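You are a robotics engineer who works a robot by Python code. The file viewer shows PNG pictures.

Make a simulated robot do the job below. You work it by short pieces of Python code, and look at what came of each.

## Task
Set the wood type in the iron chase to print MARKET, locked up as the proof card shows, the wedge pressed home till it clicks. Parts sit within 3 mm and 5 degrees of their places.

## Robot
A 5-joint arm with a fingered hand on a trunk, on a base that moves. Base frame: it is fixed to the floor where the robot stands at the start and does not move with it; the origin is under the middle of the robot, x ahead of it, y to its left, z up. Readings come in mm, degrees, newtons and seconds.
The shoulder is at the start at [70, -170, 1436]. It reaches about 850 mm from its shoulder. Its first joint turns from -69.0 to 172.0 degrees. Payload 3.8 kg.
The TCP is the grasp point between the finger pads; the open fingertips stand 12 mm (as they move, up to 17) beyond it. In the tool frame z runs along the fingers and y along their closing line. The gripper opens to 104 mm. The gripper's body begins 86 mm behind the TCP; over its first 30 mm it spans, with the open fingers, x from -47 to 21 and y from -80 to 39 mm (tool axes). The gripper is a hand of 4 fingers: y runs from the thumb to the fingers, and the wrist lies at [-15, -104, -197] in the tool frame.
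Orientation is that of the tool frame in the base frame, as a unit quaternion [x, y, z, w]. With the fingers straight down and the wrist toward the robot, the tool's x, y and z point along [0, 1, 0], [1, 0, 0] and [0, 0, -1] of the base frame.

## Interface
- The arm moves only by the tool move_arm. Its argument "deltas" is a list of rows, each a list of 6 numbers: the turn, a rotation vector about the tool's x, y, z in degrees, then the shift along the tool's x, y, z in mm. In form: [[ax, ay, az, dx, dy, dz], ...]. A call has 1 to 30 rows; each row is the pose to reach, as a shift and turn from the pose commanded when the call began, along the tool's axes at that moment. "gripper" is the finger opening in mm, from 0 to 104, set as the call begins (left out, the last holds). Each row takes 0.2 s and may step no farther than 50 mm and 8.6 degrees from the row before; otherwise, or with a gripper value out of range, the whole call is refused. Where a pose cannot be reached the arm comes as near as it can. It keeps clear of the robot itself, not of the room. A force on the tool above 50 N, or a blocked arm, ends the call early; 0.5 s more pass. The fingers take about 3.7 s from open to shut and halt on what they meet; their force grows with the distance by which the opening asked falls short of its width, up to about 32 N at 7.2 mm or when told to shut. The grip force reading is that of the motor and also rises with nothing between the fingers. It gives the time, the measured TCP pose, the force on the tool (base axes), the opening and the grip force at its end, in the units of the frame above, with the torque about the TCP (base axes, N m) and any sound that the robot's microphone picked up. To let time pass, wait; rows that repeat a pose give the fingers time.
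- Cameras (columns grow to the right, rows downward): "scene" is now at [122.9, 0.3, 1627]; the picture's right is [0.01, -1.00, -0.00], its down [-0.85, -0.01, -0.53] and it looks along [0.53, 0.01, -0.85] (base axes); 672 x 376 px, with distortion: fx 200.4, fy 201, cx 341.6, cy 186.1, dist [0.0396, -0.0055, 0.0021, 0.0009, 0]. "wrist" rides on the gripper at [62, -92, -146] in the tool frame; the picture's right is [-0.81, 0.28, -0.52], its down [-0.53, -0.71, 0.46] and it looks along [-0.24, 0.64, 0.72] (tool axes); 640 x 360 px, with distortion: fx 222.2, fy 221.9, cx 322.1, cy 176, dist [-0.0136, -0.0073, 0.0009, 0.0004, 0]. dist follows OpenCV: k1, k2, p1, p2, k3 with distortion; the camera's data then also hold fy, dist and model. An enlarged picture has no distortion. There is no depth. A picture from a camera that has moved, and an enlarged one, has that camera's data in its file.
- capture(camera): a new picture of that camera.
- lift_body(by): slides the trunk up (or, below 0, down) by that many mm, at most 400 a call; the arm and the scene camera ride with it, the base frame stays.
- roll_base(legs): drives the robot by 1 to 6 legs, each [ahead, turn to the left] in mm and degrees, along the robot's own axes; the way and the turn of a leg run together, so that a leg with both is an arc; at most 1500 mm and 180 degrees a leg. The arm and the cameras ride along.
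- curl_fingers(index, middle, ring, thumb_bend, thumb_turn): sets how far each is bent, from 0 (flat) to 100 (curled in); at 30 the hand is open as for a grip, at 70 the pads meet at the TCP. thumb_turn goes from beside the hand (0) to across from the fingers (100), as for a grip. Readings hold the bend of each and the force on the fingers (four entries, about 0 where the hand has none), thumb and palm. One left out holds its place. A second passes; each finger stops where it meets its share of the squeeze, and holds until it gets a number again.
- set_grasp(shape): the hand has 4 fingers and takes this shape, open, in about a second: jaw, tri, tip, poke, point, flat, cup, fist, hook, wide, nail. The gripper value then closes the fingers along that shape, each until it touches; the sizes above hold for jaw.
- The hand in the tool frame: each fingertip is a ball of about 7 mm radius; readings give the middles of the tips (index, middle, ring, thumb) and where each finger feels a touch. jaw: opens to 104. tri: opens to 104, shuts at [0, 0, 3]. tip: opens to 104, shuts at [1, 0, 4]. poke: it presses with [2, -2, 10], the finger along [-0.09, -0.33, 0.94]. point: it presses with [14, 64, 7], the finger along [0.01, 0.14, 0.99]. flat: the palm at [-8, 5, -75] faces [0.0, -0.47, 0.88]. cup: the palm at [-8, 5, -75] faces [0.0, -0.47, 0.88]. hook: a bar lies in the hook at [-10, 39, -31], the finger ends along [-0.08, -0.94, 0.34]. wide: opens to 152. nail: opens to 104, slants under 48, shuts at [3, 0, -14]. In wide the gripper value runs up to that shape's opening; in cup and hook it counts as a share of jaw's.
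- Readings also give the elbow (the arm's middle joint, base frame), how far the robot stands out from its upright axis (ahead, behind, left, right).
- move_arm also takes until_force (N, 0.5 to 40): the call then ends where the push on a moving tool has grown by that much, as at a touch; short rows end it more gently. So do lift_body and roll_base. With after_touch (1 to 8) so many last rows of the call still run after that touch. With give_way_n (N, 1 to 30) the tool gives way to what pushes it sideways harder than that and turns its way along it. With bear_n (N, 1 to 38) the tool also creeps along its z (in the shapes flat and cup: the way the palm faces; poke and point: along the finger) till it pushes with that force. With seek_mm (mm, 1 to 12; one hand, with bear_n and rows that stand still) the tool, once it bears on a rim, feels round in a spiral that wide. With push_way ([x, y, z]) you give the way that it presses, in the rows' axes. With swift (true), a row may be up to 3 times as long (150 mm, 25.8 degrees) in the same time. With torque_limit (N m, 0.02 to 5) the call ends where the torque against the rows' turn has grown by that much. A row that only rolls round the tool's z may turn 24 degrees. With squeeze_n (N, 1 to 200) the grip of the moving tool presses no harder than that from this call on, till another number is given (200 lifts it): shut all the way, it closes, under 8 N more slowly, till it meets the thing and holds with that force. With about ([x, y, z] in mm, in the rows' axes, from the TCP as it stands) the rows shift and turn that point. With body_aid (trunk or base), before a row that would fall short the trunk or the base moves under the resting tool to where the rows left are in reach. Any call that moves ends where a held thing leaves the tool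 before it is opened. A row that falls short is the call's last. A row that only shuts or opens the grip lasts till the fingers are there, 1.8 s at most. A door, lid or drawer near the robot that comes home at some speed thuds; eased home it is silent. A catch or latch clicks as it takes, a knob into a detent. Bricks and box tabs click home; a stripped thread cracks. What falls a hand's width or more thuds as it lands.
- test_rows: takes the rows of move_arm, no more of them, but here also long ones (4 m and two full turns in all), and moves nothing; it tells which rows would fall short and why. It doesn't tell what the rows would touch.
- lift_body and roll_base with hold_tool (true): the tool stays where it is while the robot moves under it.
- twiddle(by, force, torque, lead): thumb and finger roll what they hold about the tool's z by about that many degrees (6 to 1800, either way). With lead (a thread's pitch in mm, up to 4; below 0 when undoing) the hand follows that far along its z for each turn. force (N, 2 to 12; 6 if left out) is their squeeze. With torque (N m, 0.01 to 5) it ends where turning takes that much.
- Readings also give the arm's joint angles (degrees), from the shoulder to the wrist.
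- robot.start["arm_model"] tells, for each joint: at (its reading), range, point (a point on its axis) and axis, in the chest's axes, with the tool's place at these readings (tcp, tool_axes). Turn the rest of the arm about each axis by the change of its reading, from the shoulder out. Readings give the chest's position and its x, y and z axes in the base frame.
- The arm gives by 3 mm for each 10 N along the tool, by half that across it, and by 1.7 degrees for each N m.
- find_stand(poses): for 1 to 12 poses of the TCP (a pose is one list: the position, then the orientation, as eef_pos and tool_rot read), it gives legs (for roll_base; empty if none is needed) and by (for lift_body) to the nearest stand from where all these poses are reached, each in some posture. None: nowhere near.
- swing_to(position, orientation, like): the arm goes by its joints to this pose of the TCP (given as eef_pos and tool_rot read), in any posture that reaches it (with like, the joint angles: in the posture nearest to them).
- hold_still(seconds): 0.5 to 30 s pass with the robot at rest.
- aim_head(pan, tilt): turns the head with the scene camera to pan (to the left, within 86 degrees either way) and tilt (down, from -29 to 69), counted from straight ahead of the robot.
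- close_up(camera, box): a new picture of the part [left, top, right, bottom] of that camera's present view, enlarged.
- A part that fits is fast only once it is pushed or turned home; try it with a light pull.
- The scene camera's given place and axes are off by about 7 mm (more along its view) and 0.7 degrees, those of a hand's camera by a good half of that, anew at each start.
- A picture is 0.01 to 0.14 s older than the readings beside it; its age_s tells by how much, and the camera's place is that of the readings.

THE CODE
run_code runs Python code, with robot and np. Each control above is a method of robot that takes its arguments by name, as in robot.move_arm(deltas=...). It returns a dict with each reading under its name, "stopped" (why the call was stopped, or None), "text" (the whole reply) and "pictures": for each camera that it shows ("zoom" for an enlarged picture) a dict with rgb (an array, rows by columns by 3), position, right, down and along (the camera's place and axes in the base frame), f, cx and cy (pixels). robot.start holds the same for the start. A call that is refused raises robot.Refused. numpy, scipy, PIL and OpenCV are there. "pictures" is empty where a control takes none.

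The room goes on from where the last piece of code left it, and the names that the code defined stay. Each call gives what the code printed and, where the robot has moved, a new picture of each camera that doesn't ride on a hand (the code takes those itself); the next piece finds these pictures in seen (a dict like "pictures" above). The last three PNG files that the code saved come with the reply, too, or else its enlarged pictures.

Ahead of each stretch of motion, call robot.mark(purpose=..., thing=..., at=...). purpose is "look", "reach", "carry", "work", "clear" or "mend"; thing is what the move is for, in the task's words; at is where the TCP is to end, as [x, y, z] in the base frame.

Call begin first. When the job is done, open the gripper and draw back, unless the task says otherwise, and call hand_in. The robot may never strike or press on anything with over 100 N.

Request:
begin()

```text
The code runs in /workdir/runs/start0.
time: 0.0
eef_pos: [351.0, -562.2, 988.1]
tool_rot: [0.707, 0.707, 0.001, 0.0]
ft_force: [0.2, -1.1, -0.6]
moment: [0.02, 0.0, -0.03]
width: 103.4
grip_force: 0.1
shape: jaw
bend: [30.0, 30.0, 30.0, 30.0, 97.0]
finger forces: [0.0, 0.1, 0.0, 0.0, 0.0, 0.0]
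fingertips: [[6.5, 58.4, 3.1], [-10.7, 59.7, 4.3], [-27.9, 59.2, 0.7], [0.3, -59.5, 1.6]]
joint angles: [-53.0, 88.5, 0.0, 82.2, 0.0, 7.8, 88.5]
elbow: [78.8, -506.6, 1409.4]
trunk travel left (down, up): [-889.0, 51.0]
robot x, y, heading: [1.3, -1.6, 0.1]
stands out: [426.0, 272.0, 309.0, 617.0]
chest position: [-0.1, -1.6, 1436.6]
chest axes: [[1.0, 0.0, 0.0], [0.0, 1.0, 0.0003], [0.0, -0.0003, 1.0]]
head pan, tilt: [0.6, 58.2]
at 0 s; pictures: scene
```

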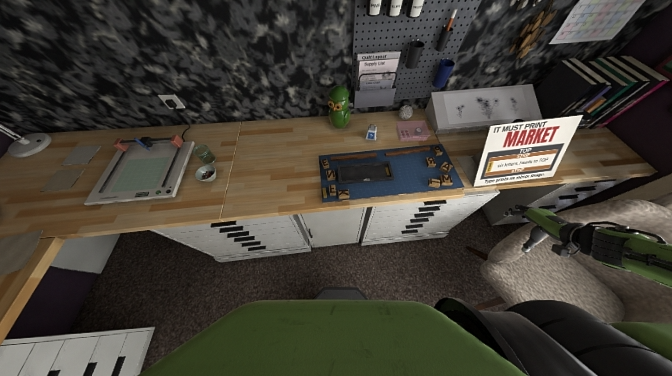

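```python
from PIL import Image
print(robot.start.keys())
print(robot.start['arm_model'])
r=robot.close_up(camera='scene',box=[470,105,600,195])
Image.fromarray(r['pictures']['zoom']['rgb']).save('card.png')
print({k:v for k,v in r['pictures']['zoom'].items() if k!='rgb'}, r['pictures']['zoom']['rgb'].shape)
r=robot.close_up(camera='scene',box=[310,130,470,220])
Image.fromarray(r['pictures']['zoom']['rgb']).save('mat.png')
print({k:v for k,v in r['pictures']['zoom'].items() if k!='rgb'}, r['pictures']['zoom']['rgb'].shape)
```

```text
dict_keys(['stopped', 'text', 'time', 'eef_pos', 'tool_rot', 'ft_force', 'moment', 'width', 'grip_force', 'shape', 'bend', 'finger forces', 'fingertips', 'joint angles', 'elbow', 'trunk travel left (down, up)', 'robot x, y, heading', 'stands out', 'chest position', 'chest axes', 'head pan, tilt', 'pictures', 'arm_model'])
{'at': [-53.0, 88.49, 0.0, 82.24, 0.0, 7.76, 88.49], 'range': [[-66.0, 170.0], [-23.0, 147.0], [0.0, 0.0], [2.0, 144.0], [0.0, 0.0], [-115.0, 115.0], [-172.0, 172.0]], 'point': [[70.0, -100.0, 0.1], [70.0, -169.1, 0.1], [67.8, -271.0, -1.5], [80.7, -508.6, -28.8], [131.5, -550.2, -98.1], [245.9, -576.2, -251.0], [279.0, -576.2, -294.9]], 'axis': [[0.0, -1.0, 0.0003], [-0.6018, 0.0002, 0.7986], [0.0, 0.0, 0.0], [0.7983, -0.0262, 0.6016], [0.0, 0.0, 0.0], [0.7983, -0.0262, 0.6016], [0.6018, -0.0002, -0.7986]], 'slides': [False, False, False, False, False, False, False], 'tcp': [350.3, -561.3, -448.3], 'tool_axes': [[-0.0001, 1.0, -0.0003], [1.0, 0.0001, 0.0], [0.0, -0.0003, -1.0]]}
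{'position': array([1.229e+02, 3.000e-01, 1.627e+03]), 'right': array([ 1.060e-02, -9.999e-01, -3.000e-04]), 'down': array([-0.8501, -0.0089, -0.5266]), 'along': array([ 0.5266,  0.0059, -0.8501]), 'f': 859.0, 'cx': -460.8, 'cy': 340.9, 'age_s': 0.036} (378, 672, 3)
{'position': array([1.229e+02, 3.000e-01, 1.627e+03]), 'right': array([ 1.060e-02, -9.999e-01, -3.000e-04]), 'down': array([-0.8501, -0.0089, -0.5266]), 'along': array([ 0.5266,  0.0059, -0.8501]), 'f': 845.6, 'cx': 136.1, 'cy': 235.4, 'age_s': 0.036} (378, 672, 3)
at 0 s; pictures: card.png, mat.png
```

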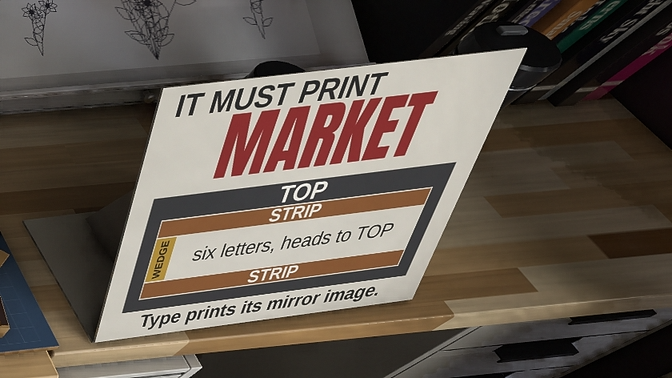

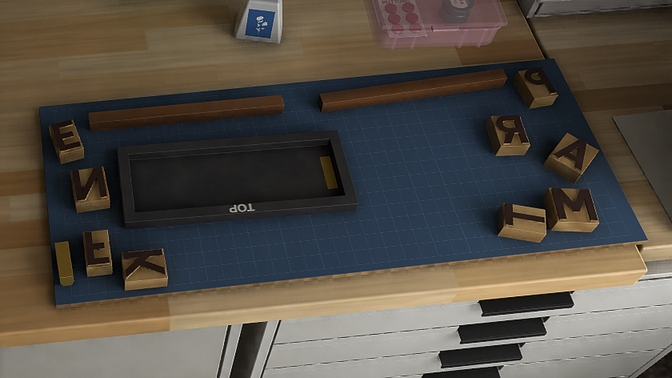

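```python
import cv2
Z={}
def zoom(name,box,cam='scene',scale=2):
    r=robot.close_up(camera=cam,box=box)
    p=r['pictures']['zoom']; Z[name]=p
    im=p['rgb']
    im=cv2.resize(im,None,fx=scale,fy=scale,interpolation=cv2.INTER_CUBIC)
    im=(255*(im/255.)**0.65).astype(np.uint8)
    Image.fromarray(im).save(name+'.png')
    print(name,{k:v for k,v in p.items() if k in('f','cx','cy')},p['rgb'].shape)
    return p
zoom('L',[305,150,385,205]);zoom('R',[400,138,480,198]);zoom('C',[330,148,410,193]);
```

```text
L {'f': 1380.5, 'cx': 312.6, 'cy': 247.9} (378, 672, 3)
R {'f': 1272.2, 'cx': -279.6, 'cy': 302.9} (378, 672, 3)
C {'f': 1689.7, 'cx': 97.9, 'cy': 319.8} (378, 672, 3)
at 0 s; pictures: L.png, R.png, C.png
```

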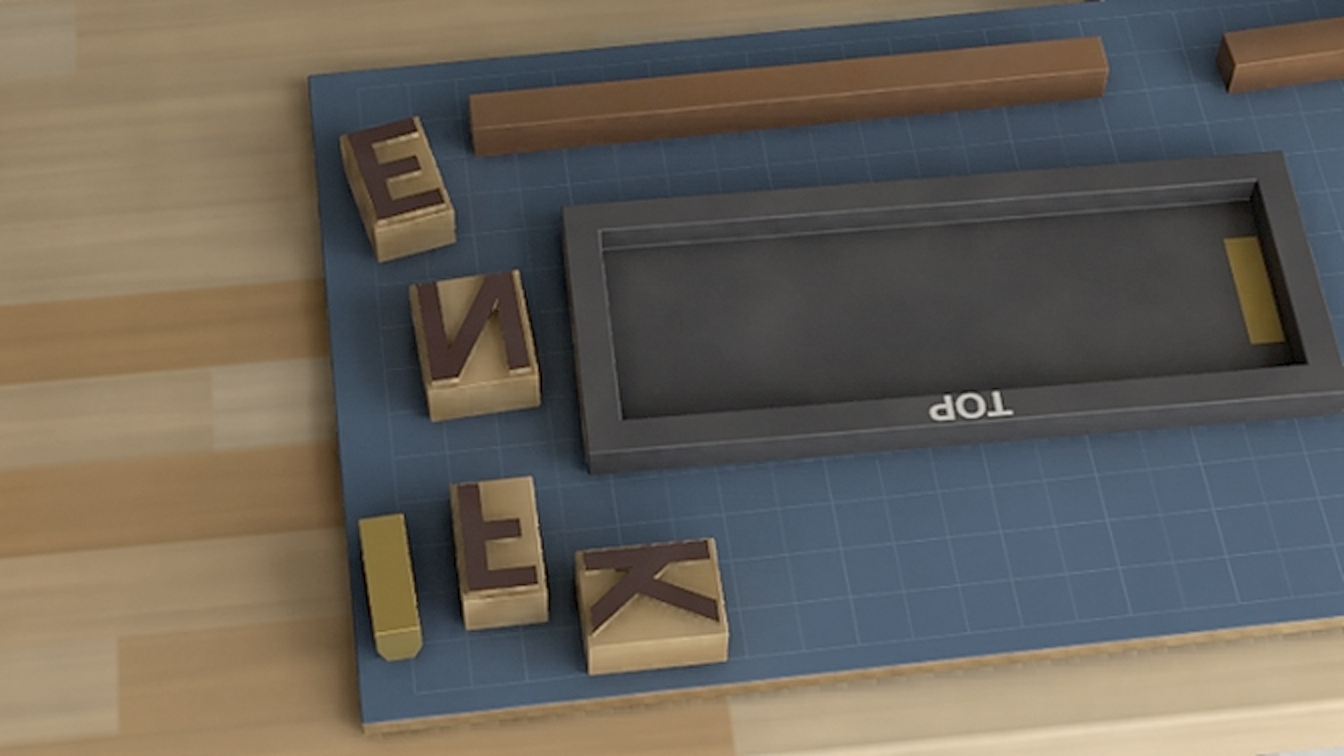

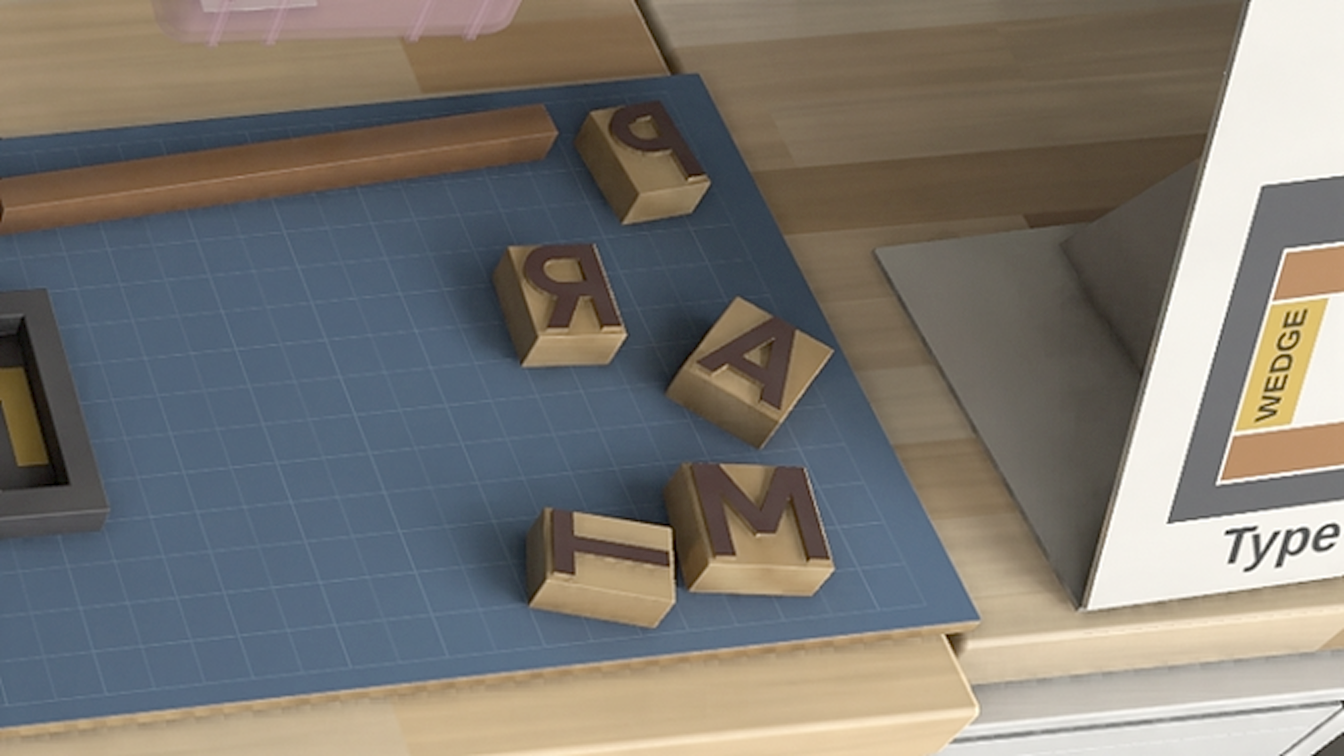

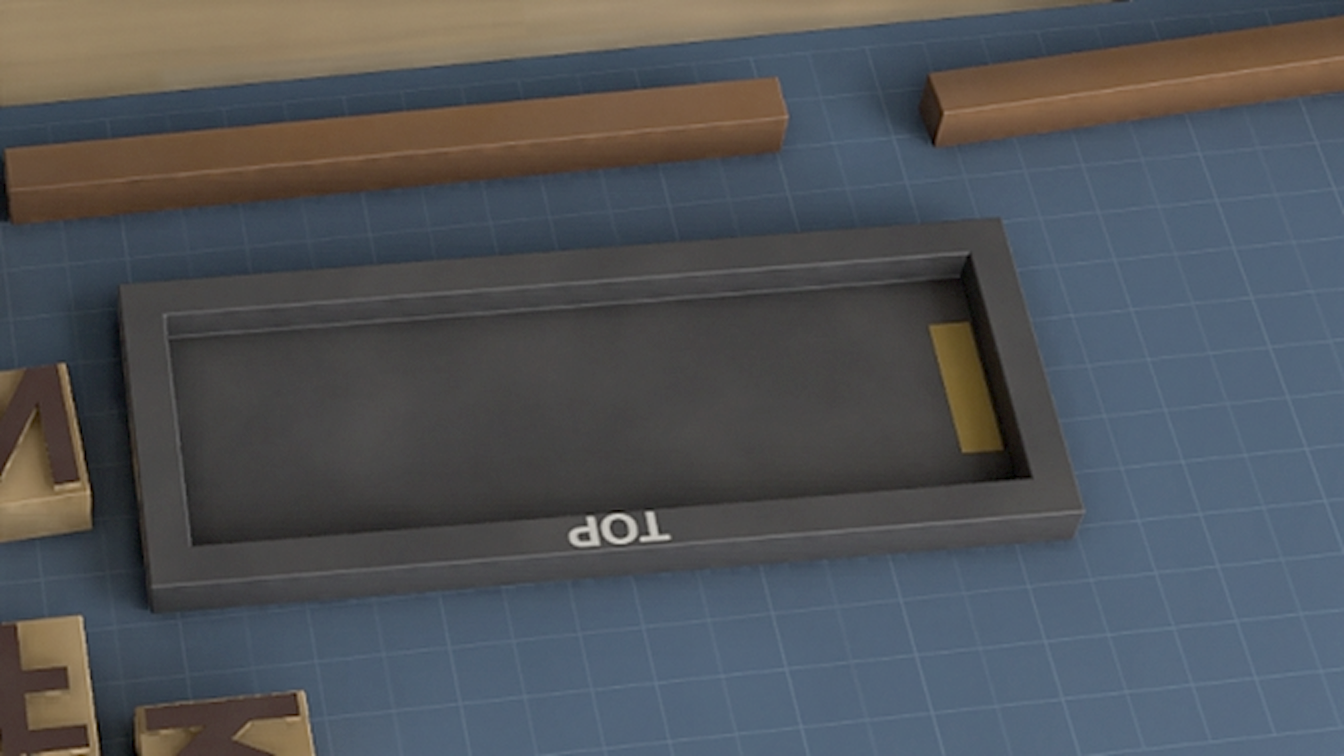

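```python
r=robot.capture(camera='wrist')
p=r['pictures']['wrist']; Z['w0']=p
print({k:v for k,v in p.items() if k!='rgb'})
Image.fromarray(cv2.resize(p['rgb'],None,fx=2,fy=2,interpolation=cv2.INTER_CUBIC)).save('w0.png')
r=robot.capture(camera='scene')
p=r['pictures']['scene']; Z['s0']=p
print({k:v for k,v in p.items() if k!='rgb'})
Image.fromarray(cv2.resize(p['rgb'],None,fx=2,fy=2,interpolation=cv2.INTER_CUBIC)).save('s0.png')
print(r['text'])
```

```text
{'position': array([ 258.6, -501.4, 1132.6]), 'right': array([ 0.2739, -0.8111,  0.5167]), 'down': array([-0.7141, -0.5315, -0.4558]), 'along': array([ 0.6444, -0.2442, -0.7248]), 'f': 222.2, 'cx': 322.1, 'cy': 176.0, 'fy': 221.9, 'dist': array([-0.0136, -0.0073,  0.0009,  0.0004,  0.    ]), 'model': 'radial', 'age_s': 0.049}
{'position': array([1.229e+02, 3.000e-01, 1.627e+03]), 'right': array([ 1.060e-02, -9.999e-01, -3.000e-04]), 'down': array([-0.8501, -0.0089, -0.5266]), 'along': array([ 0.5266,  0.0059, -0.8501]), 'f': 200.4, 'cx': 341.6, 'cy': 186.1, 'fy': 201.0, 'dist': array([ 0.0396, -0.0055,  0.0021,  0.0009,  0.    ]), 'model': 'radial', 'age_s': 0.036}
taken
at 0 s; pictures: w0.png, s0.png
```

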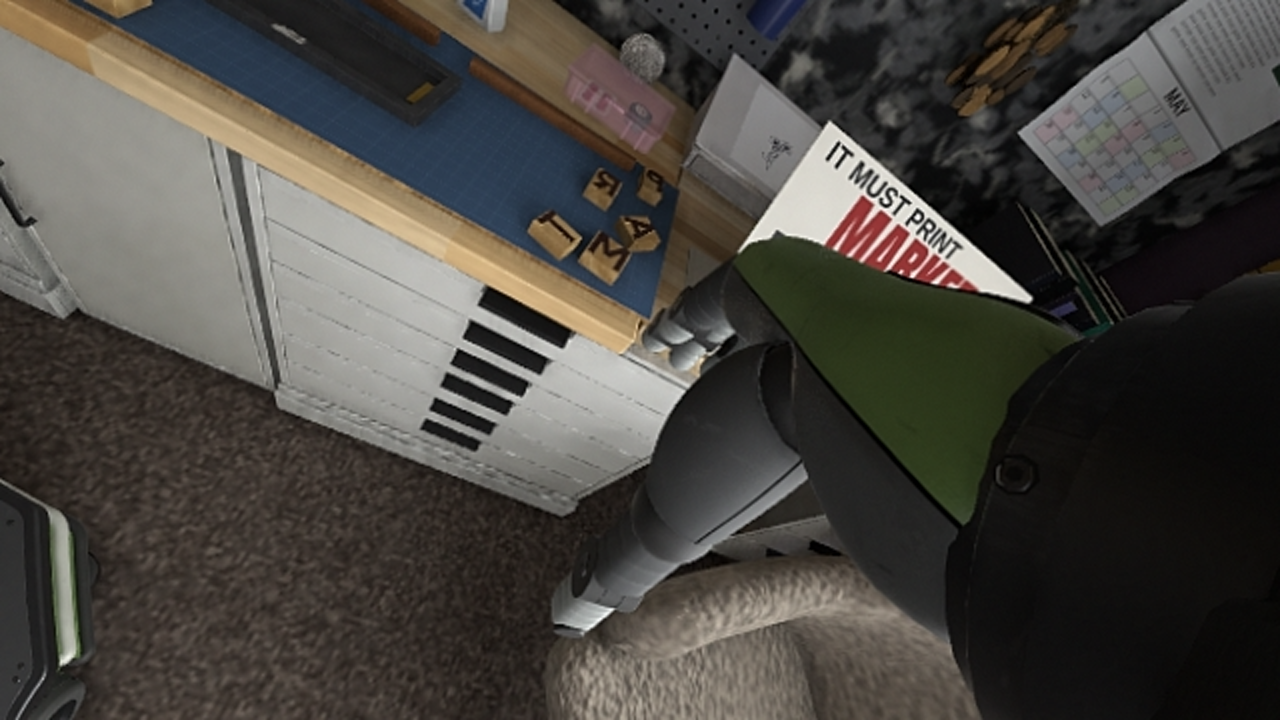

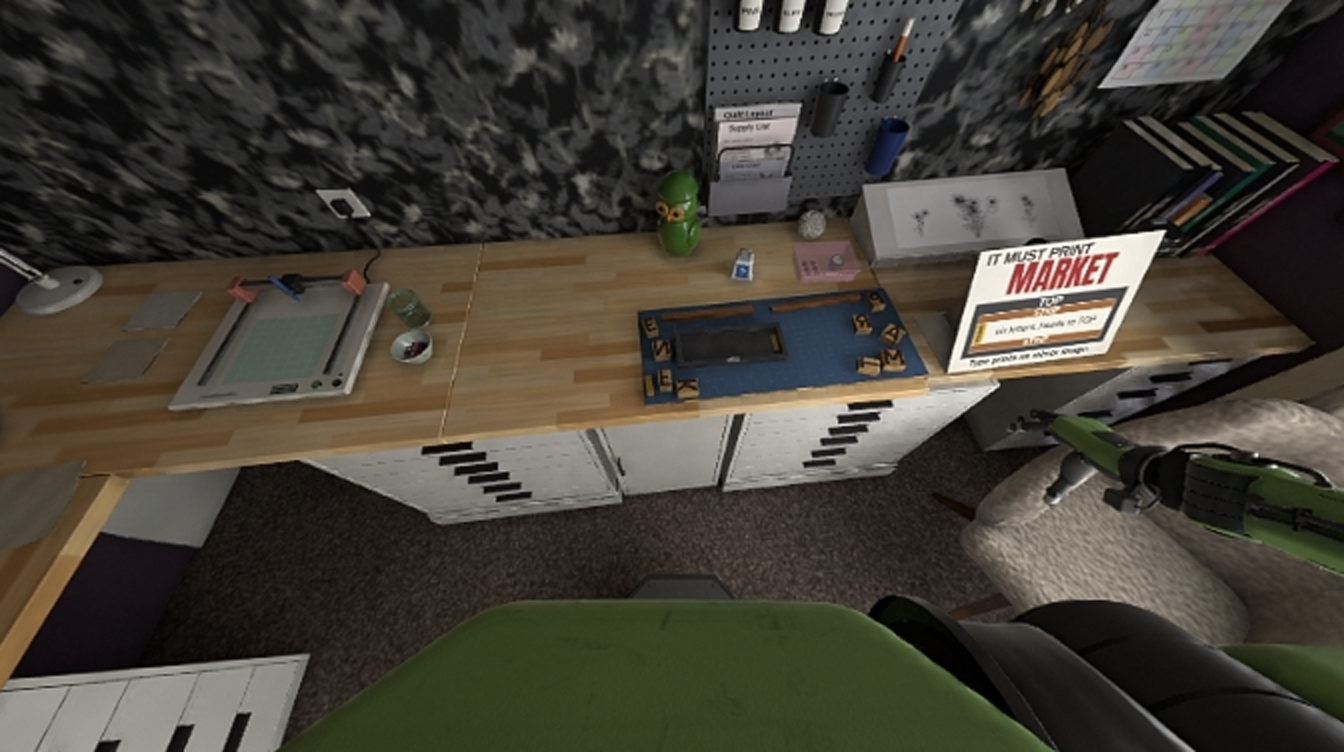

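```python
zoom('wR',[225,65,385,165],'wrist');zoom('wC',[110,0,270,90],'wrist');
```

```text
wR {'f': 787.0, 'cx': 381.5, 'cy': 397.3} (358, 640, 3)
wC {'f': 807.7, 'cx': 819.6, 'cy': 672.9} (358, 640, 3)
at 0 s; pictures: wR.png, wC.png
```

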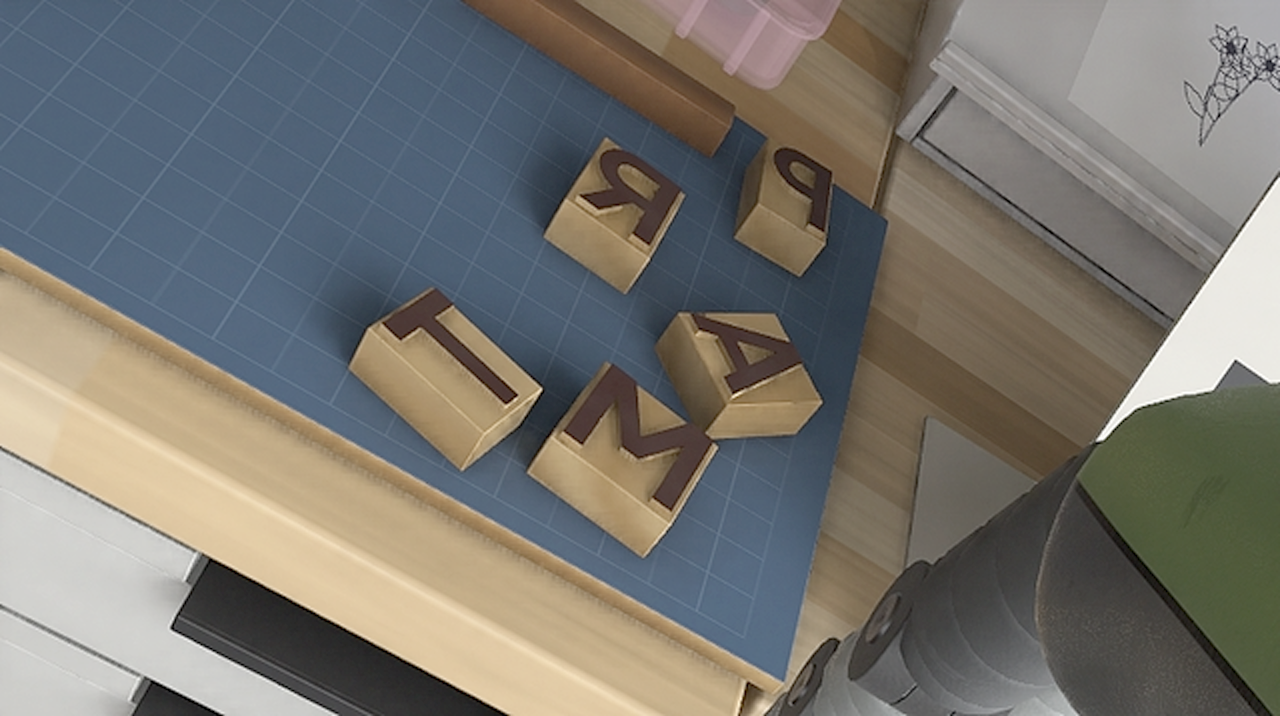

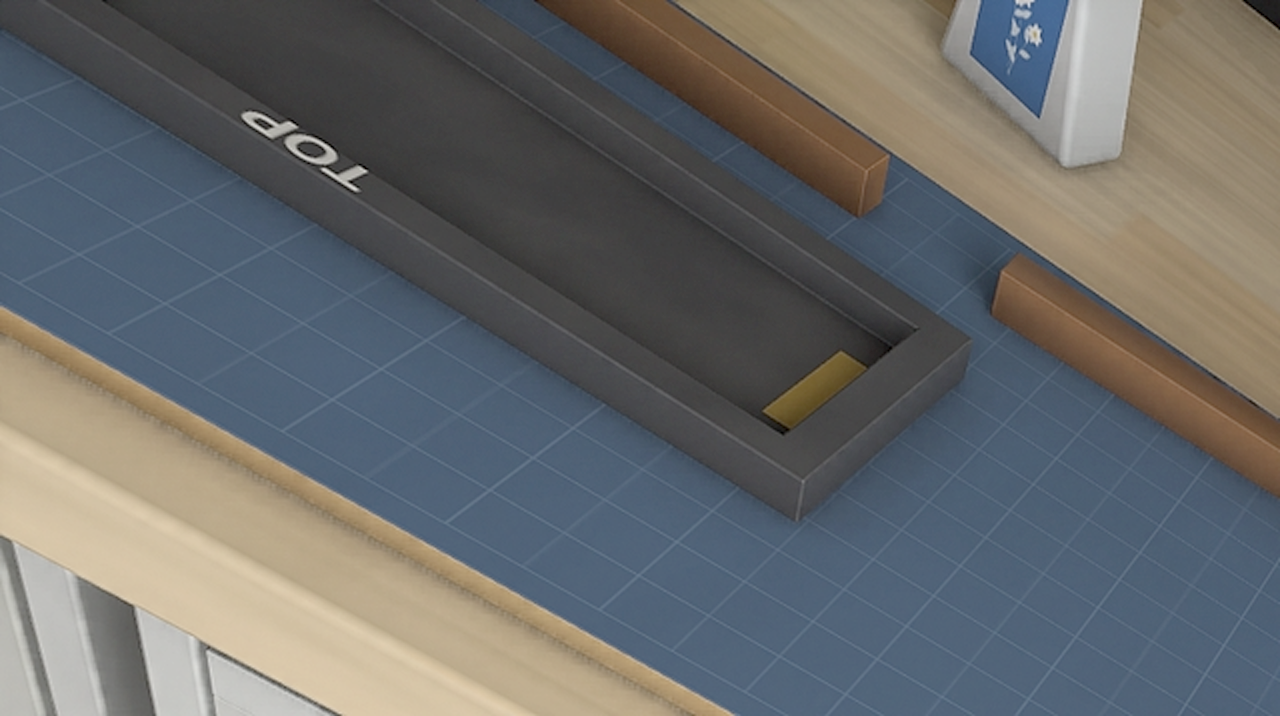

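```python
from scipy.spatial.transform import Rotation as Rot
from scipy.optimize import least_squares
np.set_printoptions(precision=2,suppress=True,linewidth=160)
def ray(p,uv,s=2):
    u=(uv[0]+0.5)/s-0.5; v=(uv[1]+0.5)/s-0.5
    if 'dist' in p:
        K=np.array([[p['f'],0,p['cx']],[0,p['fy'],p['cy']],[0,0,1]])
        x,y=cv2.undistortPoints(np.array([[[u,v]]],float),K,np.array(p['dist']))[0,0]
    else:
        x=(u-p['cx'])/p['f']; y=(v-p['cy'])/p['f']
    d=x*np.array(p['right'])+y*np.array(p['down'])+np.array(p['along'])
    return np.array(p['position'],float),d/np.linalg.norm(d)
def tri(obs,s=2):
    A=np.zeros((3,3));b=np.zeros(3);rs=[]
    for n,uv in obs:
        o,d=ray(Z[n],uv,s);M=np.eye(3)-np.outer(d,d);A+=M;b+=M@o;rs.append((o,M))
    X=np.linalg.solve(A,b)
    return X,[round(float(np.linalg.norm(M@(X-o))),1) for o,M in rs]
def onz(n,uv,z,s=2):
    o,d=ray(Z[n],uv,s);return o+d*(z-o[2])/d[2]
pairs={'matFR':[('R',(698,73)),('wR',(887,221))],'matNR':[('R',(980,621)),('wR',(785,680))],
'Mb_l':[('R',(689,592)),('wR',(528,471))],'Mb_r':[('R',(813,596)),('wR',(645,556))],
'Mt_fl':[('R',(681,463)),('wR',(607,363))],'Mt_nr':[('R',(834,568)),('wR',(671,523))],
'Tb_l':[('R',(530,607)),('wR',(349,367))],'Tb_r':[('R',(657,627)),('wR',(463,470))],
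'Rb_l':[('R',(523,365)),('wR',(544,235))],'Rb_r':[('R',(610,364)),('wR',(626,293))],
'chNRt':[('C',(1083,511)),('wC',(803,481))],'chNRb':[('C',(1075,537)),('wC',(798,520))],'chFRt':[('C',(1001,218)),('wC',(971,342))],
'inNR':[('C',(1032,477)),('wC',(784,434))],'inFR':[('C',(970,252)),('wC',(920,328))],
'yFL':[('C',(930,325)),('wC',(842,351))],'yNL':[('C',(962,453)),('wC',(763,411))],
's1t':[('C',(788,115)),('wC',(866,171))],'s1b':[('C',(782,149)),('wC',(860,217))]}
for k,v in pairs.items(): print(k,*tri(v))
```

```text
matFR [ 987.47 -591.39  725.5 ] [0.5, 0.5]
matNR [ 681.04 -632.68  722.13] [2.0, 2.0]
Mb_l [ 688.23 -510.23  730.23] [2.5, 2.5]
Mb_r [ 688.35 -562.53  728.  ] [2.5, 2.5]
Mt_fl [ 741.81 -512.9   747.96] [2.0, 2.0]
Mt_nr [ 689.72 -562.49  747.56] [2.5, 2.5]
Tb_l [ 677.4  -440.71  733.76] [3.0, 3.0]
Tb_r [ 669.32 -491.55  731.72] [3.3, 3.3]
Rb_l [ 804.82 -465.73  731.94] [2.1, 2.1]
Rb_r [ 806.93 -504.84  730.86] [1.9, 1.9]
chNRt [ 711.43 -267.8   753.03] [2.8, 2.8]
chNRb [ 711.13 -268.43  738.81] [2.8, 2.8]
chFRt [ 829.27 -256.1   751.53] [2.4, 2.4]
inNR [ 723.6  -253.26  753.92] [2.7, 2.7]
inFR [ 814.43 -244.29  752.94] [1.8, 1.8]
yFL [ 792.51 -230.9   741.74] [2.2, 2.2]
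yNL [ 741.37 -235.78  741.76] [2.4, 2.4]
s1t [ 869.66 -188.8   755.62] [2.0, 2.0]
s1b [ 869.52 -189.4   738.54] [1.8, 1.8]
at 0 s; pictures: none, as the robot has not moved
```

```python
am=robot.start['arm_model']
JI=[0,1,3,5,6]
AT=np.array(am['at'])[JI];PT=np.array(am['point'])[JI];AX=np.array(am['axis'])[JI];AX/=np.linalg.norm(AX,axis=1)[:,None];RG=np.array(am['range'])[JI]
TCP0=np.array(am['tcp']);R0=np.array(am['tool_axes']).T
def rv(a,th):
    K=np.array([[0,-a[2],a[1]],[a[2],0,-a[0]],[-a[1],a[0],0]]);return np.eye(3)+np.sin(th)*K+(1-np.cos(th))*K@K
def fk(q,full=False):
    R=np.eye(3);t=np.zeros(3);pts=[];axs=[]
    for i in range(5):
        pts.append(R@PT[i]+t);axs.append(R@AX[i])
        Ri=rv(AX[i],np.radians(q[i]-AT[i]));ti=PT[i]-Ri@PT[i]
        t=R@ti+t;R=R@Ri
    if full: return R@TCP0+t,R@R0,np.array(pts),np.array(axs)
    return R@TCP0+t,R@R0
RD=np.array([[0,1,0],[1,0,0],[0,0,-1.]])
def Rz(d): return Rot.from_euler('z',d,degrees=True).as_matrix()
def ikxy(x,y,Rt,q0,it=60):
    q=np.array(q0,float)
    for _ in range(it):
        p,R,pts,axs=fk(q,True)
        E=Rt@R.T; w=0.5*np.array([E[2,1]-E[1,2],E[0,2]-E[2,0],E[1,0]-E[0,1]])
        if np.trace(E)<1: w=Rot.from_matrix(E).as_rotvec()
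        e=np.r_[(np.array([x,y])-p[:2])/300,w]
        if np.linalg.norm(e)<1e-4: return q,p[2],pts
        J=np.vstack([np.cross(axs,p-pts).T[:2]/300,axs.T])
        dq=np.degrees(np.linalg.solve(J.T@J+1e-4*np.eye(5),J.T@e));m=np.abs(dq).max()
        if m>20:dq*=20/m
        q=np.clip(q+dq,RG[:,0],RG[:,1])
    return None
seeds=[[-53,88,82,8,88],[-20,40,80,-20,60],[20,10,60,-40,0],[-50,60,40,60,90],[0,60,100,-70,90],[-40,120,90,20,120],[40,-10,30,-30,-20]]
def allik(x,y,psi,Rt=None):
    out=[]
    for s in seeds:
        r=ikxy(x,y,Rz(psi)@RD if Rt is None else Rt,s,30)
        if r and r[1]<-150 and not any(np.abs(r[0]-o[0]).max()<2 for o in out): out.append(r)
    return out
import time;t0=time.time()
for x in (400,500,600):
  for y in (100,-100,-300,-500):
    print('x,y',x,y)
    for psi in range(-120,181,30):
        o=allik(x,y,psi)
        if o: print('   ',psi,[(r[0].round().astype(int).tolist(),int(r[1])) for r in o])
print(time.time()-t0)
for k,uv,z in [('base front',(680,577),250),('base front',(680,577),150),('cab foot',(620,500),0),('cab foot',(725,490),0),('edge',(443,437),735),('edge',(928,379),735),('chair',(965,530),600),('chair',(1050,450),600),('chairleg',(935,495),0),('left table',(128,478),735),('left table',(0,680),735),('card bl',(947,373),735),('card br',(1108,352),735)]:
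    print(k,onz('s0',uv,z))
```

```text
x,y 400 100
x,y 400 -100
x,y 400 -300
    -30 [([-14, 25, 121, -77, 43], -458)]
    0 [([-53, 121, 132, -42, 121], -351)]
    30 [([-49, 113, 123, -13, 89], -360)]
    60 [([-50, 119, 112, 14, 70], -348)]
    90 [([-52, 129, 103, 38, 53], -323)]
    120 [([-59, 142, 95, 53, 31], -328)]
x,y 400 -500
    -120 [([12, 36, 84, -112, 107], -446)]
    -90 [([1, 37, 89, -89, 90], -494)]
    -60 [([-5, 34, 75, -53, 68], -586)]
    -30 [([-63, 109, 102, -31, 135], -430)]
    0 [([-53, 97, 94, -4, 98], -420)]
    30 [([-53, 101, 83, 25, 77], -396)]
    60 [([-56, 110, 72, 52, 60], -351)]
    90 [([-64, 120, 61, 74, 39], -319)]
x,y 500 100
x,y 500 -100
x,y 500 -300
    -30 [([6, 20, 109, -83, 34], -422)]
    0 [([-53, 142, 117, -27, 142], -321)]
    30 [([-40, 132, 111, 3, 110], -258)]
    60 [([-30, 136, 98, 41, 93], -150)]
x,y 500 -500
    -60 [([13, 32, 68, -62, 58], -525)]
    0 [([-53, 117, 86, 4, 117], -340)]
    30 [([-48, 117, 74, 35, 94], -279)]
x,y 600 100
x,y 600 -100
x,y 600 -300
x,y 600 -500
    -60 [([38, 33, 71, -85, 45], -329)]
    0 [([-53, 133, 68, 22, 133], -229)]
3.4826226234436035
base front [246.37  13.62 250.  ]
base front [255.34  14.59 150.  ]
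cab foot [535.4  258.52   0.  ]
cab foot [ 578.86 -160.48    0.  ]
edge [492.9  571.51 735.  ]
edge [ 663.98 -617.79  735.  ]
chair [ 328.56 -665.93  600.  ]
chair [ 533.48 -954.75  600.  ]
chairleg [ 575.79 -987.32    0.  ]
left table [ 399.93 1205.75  735.  ]
left table [  55.27 1165.03  735.  ]
card bl [ 682.67 -670.93  735.  ]
card br [  752.96 -1098.03   735.  ]
at 0 s; pictures: none, as the robot has not moved
```

```python
def fkv(Q):
    N=len(Q);R=np.tile(np.eye(3),(N,1,1));t=np.zeros((N,3));pts=[];axs=[]
    for i in range(5):
        pts.append(R@PT[i]+t);axs.append(R@AX[i])
        Ri=Rot.from_rotvec(np.radians(Q[:,i]-AT[i])[:,None]*AX[i]).as_matrix();ti=PT[i]-Ri@PT[i]
        t=np.einsum('nij,nj->ni',R,ti)+t;R=R@Ri
    return R@TCP0+t,R@R0,np.stack(pts,1),np.stack(axs,1)
D7=R0.T@AX[4]
def sang(a,b,n): return np.degrees(np.arctan2(np.einsum('ni,ni->n',np.cross(a,b),n),np.einsum('ni,ni->n',a,b)))
def manifold(Rt,step=1.0,step4=2):
    d=Rt@D7
    q1=np.arange(RG[0,0],100,step);q2=np.arange(RG[1,0],RG[1,1]+.01,step)
    A,B=np.meshgrid(q1,q2,indexing='ij')
    key=(step,)
    if key not in manifold.c:
        Q=np.c_[A.ravel(),B.ravel(),np.tile(AT[2:],(A.size,1))]
        manifold.c[key]=fkv(Q)[3][:,2].reshape(A.shape+(3,))
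    F=manifold.c[key]@d
    i,j=np.nonzero(F[:-1]*F[1:]<=0);f=F[i,j]/(F[i,j]-F[i+1,j]+1e-12);P1=np.c_[q1[i]+f*step,q2[j]]
    i,j=np.nonzero(F[:,:-1]*F[:,1:]<=0);f=F[i,j]/(F[i,j]-F[i,j+1]+1e-12);P2=np.c_[q1[i],q2[j]+f*step]
    P=np.r_[P1,P2]
    if not len(P): return np.zeros((0,5)),np.zeros((0,3)),np.zeros((0,5,3))
    q4=np.arange(RG[2,0],RG[2,1]+.1,step4)
    Q=np.c_[np.repeat(P,len(q4),0),np.tile(q4,len(P)),np.zeros((len(P)*len(q4),2))]
    p,R,pts,axs=fkv(Q);Q[:,3]=sang(axs[:,4],np.tile(d,(len(Q),1)),axs[:,3])
    p,R,pts,axs=fkv(Q);Q[:,4]=sang(R[:,:,0],np.tile(Rt[:,0],(len(Q),1)),axs[:,4])
    ok=((Q>=RG[:,0])&(Q<=RG[:,1])).all(1);Q=Q[ok]
    if not len(Q): return np.zeros((0,5)),np.zeros((0,3)),np.zeros((0,5,3))
    p,R,pts,axs=fkv(Q)
    ok=(p[:,2]<-200)&(p[:,2]>-740)
    return Q[ok],p[ok],pts[ok]
manifold.c={}
def plotman(Rg,name):
    tiles=[]
    for psi in range(-160,181,20):
        Q,p,pts=manifold(Rz(psi)@RD@Rg)
        im=np.full((300,300,3),255,np.uint8)
        for g in range(-1000,1001,200):
            cv2.line(im,(int(100-g/5),0),(int(100-g/5),300),(200,200,200) if g else (0,0,0),1);cv2.line(im,(0,int(200-g/5)),(300,int(200-g/5)),(200,200,200) if g else (0,0,0),1)
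        if len(p):
            c=cv2.applyColorMap(np.clip((-p[:,2]-200)/540*255,0,255).astype(np.uint8)[:,None],cv2.COLORMAP_JET)[:,0]
            for pp,cc in zip(p,c): cv2.circle(im,(int(100-pp[1]/5),int(200-pp[0]/5)),1,cc.tolist(),-1)
        cv2.putText(im,str(psi),(5,20),0,0.7,(0,0,0),2);cv2.rectangle(im,(0,0),(299,299),(0,0,0),2);tiles.append(im)
    Image.fromarray(np.vstack([np.hstack(tiles[i*6:i*6+6]) for i in range(3)])).save(name)
plotman(np.eye(3),'m0.png')
plotman(Rot.from_euler('x',-15,degrees=True).as_matrix(),'m1.png')
plotman(Rot.from_euler('x',15,degrees=True).as_matrix(),'m2.png')
print(D7,RD@Rot.from_euler('x',15,degrees=True).as_matrix()@D7)
```

```text
[-0.   0.6  0.8] [ 0.37 -0.   -0.93]
at 0 s; pictures: m0.png, m1.png, m2.png
```

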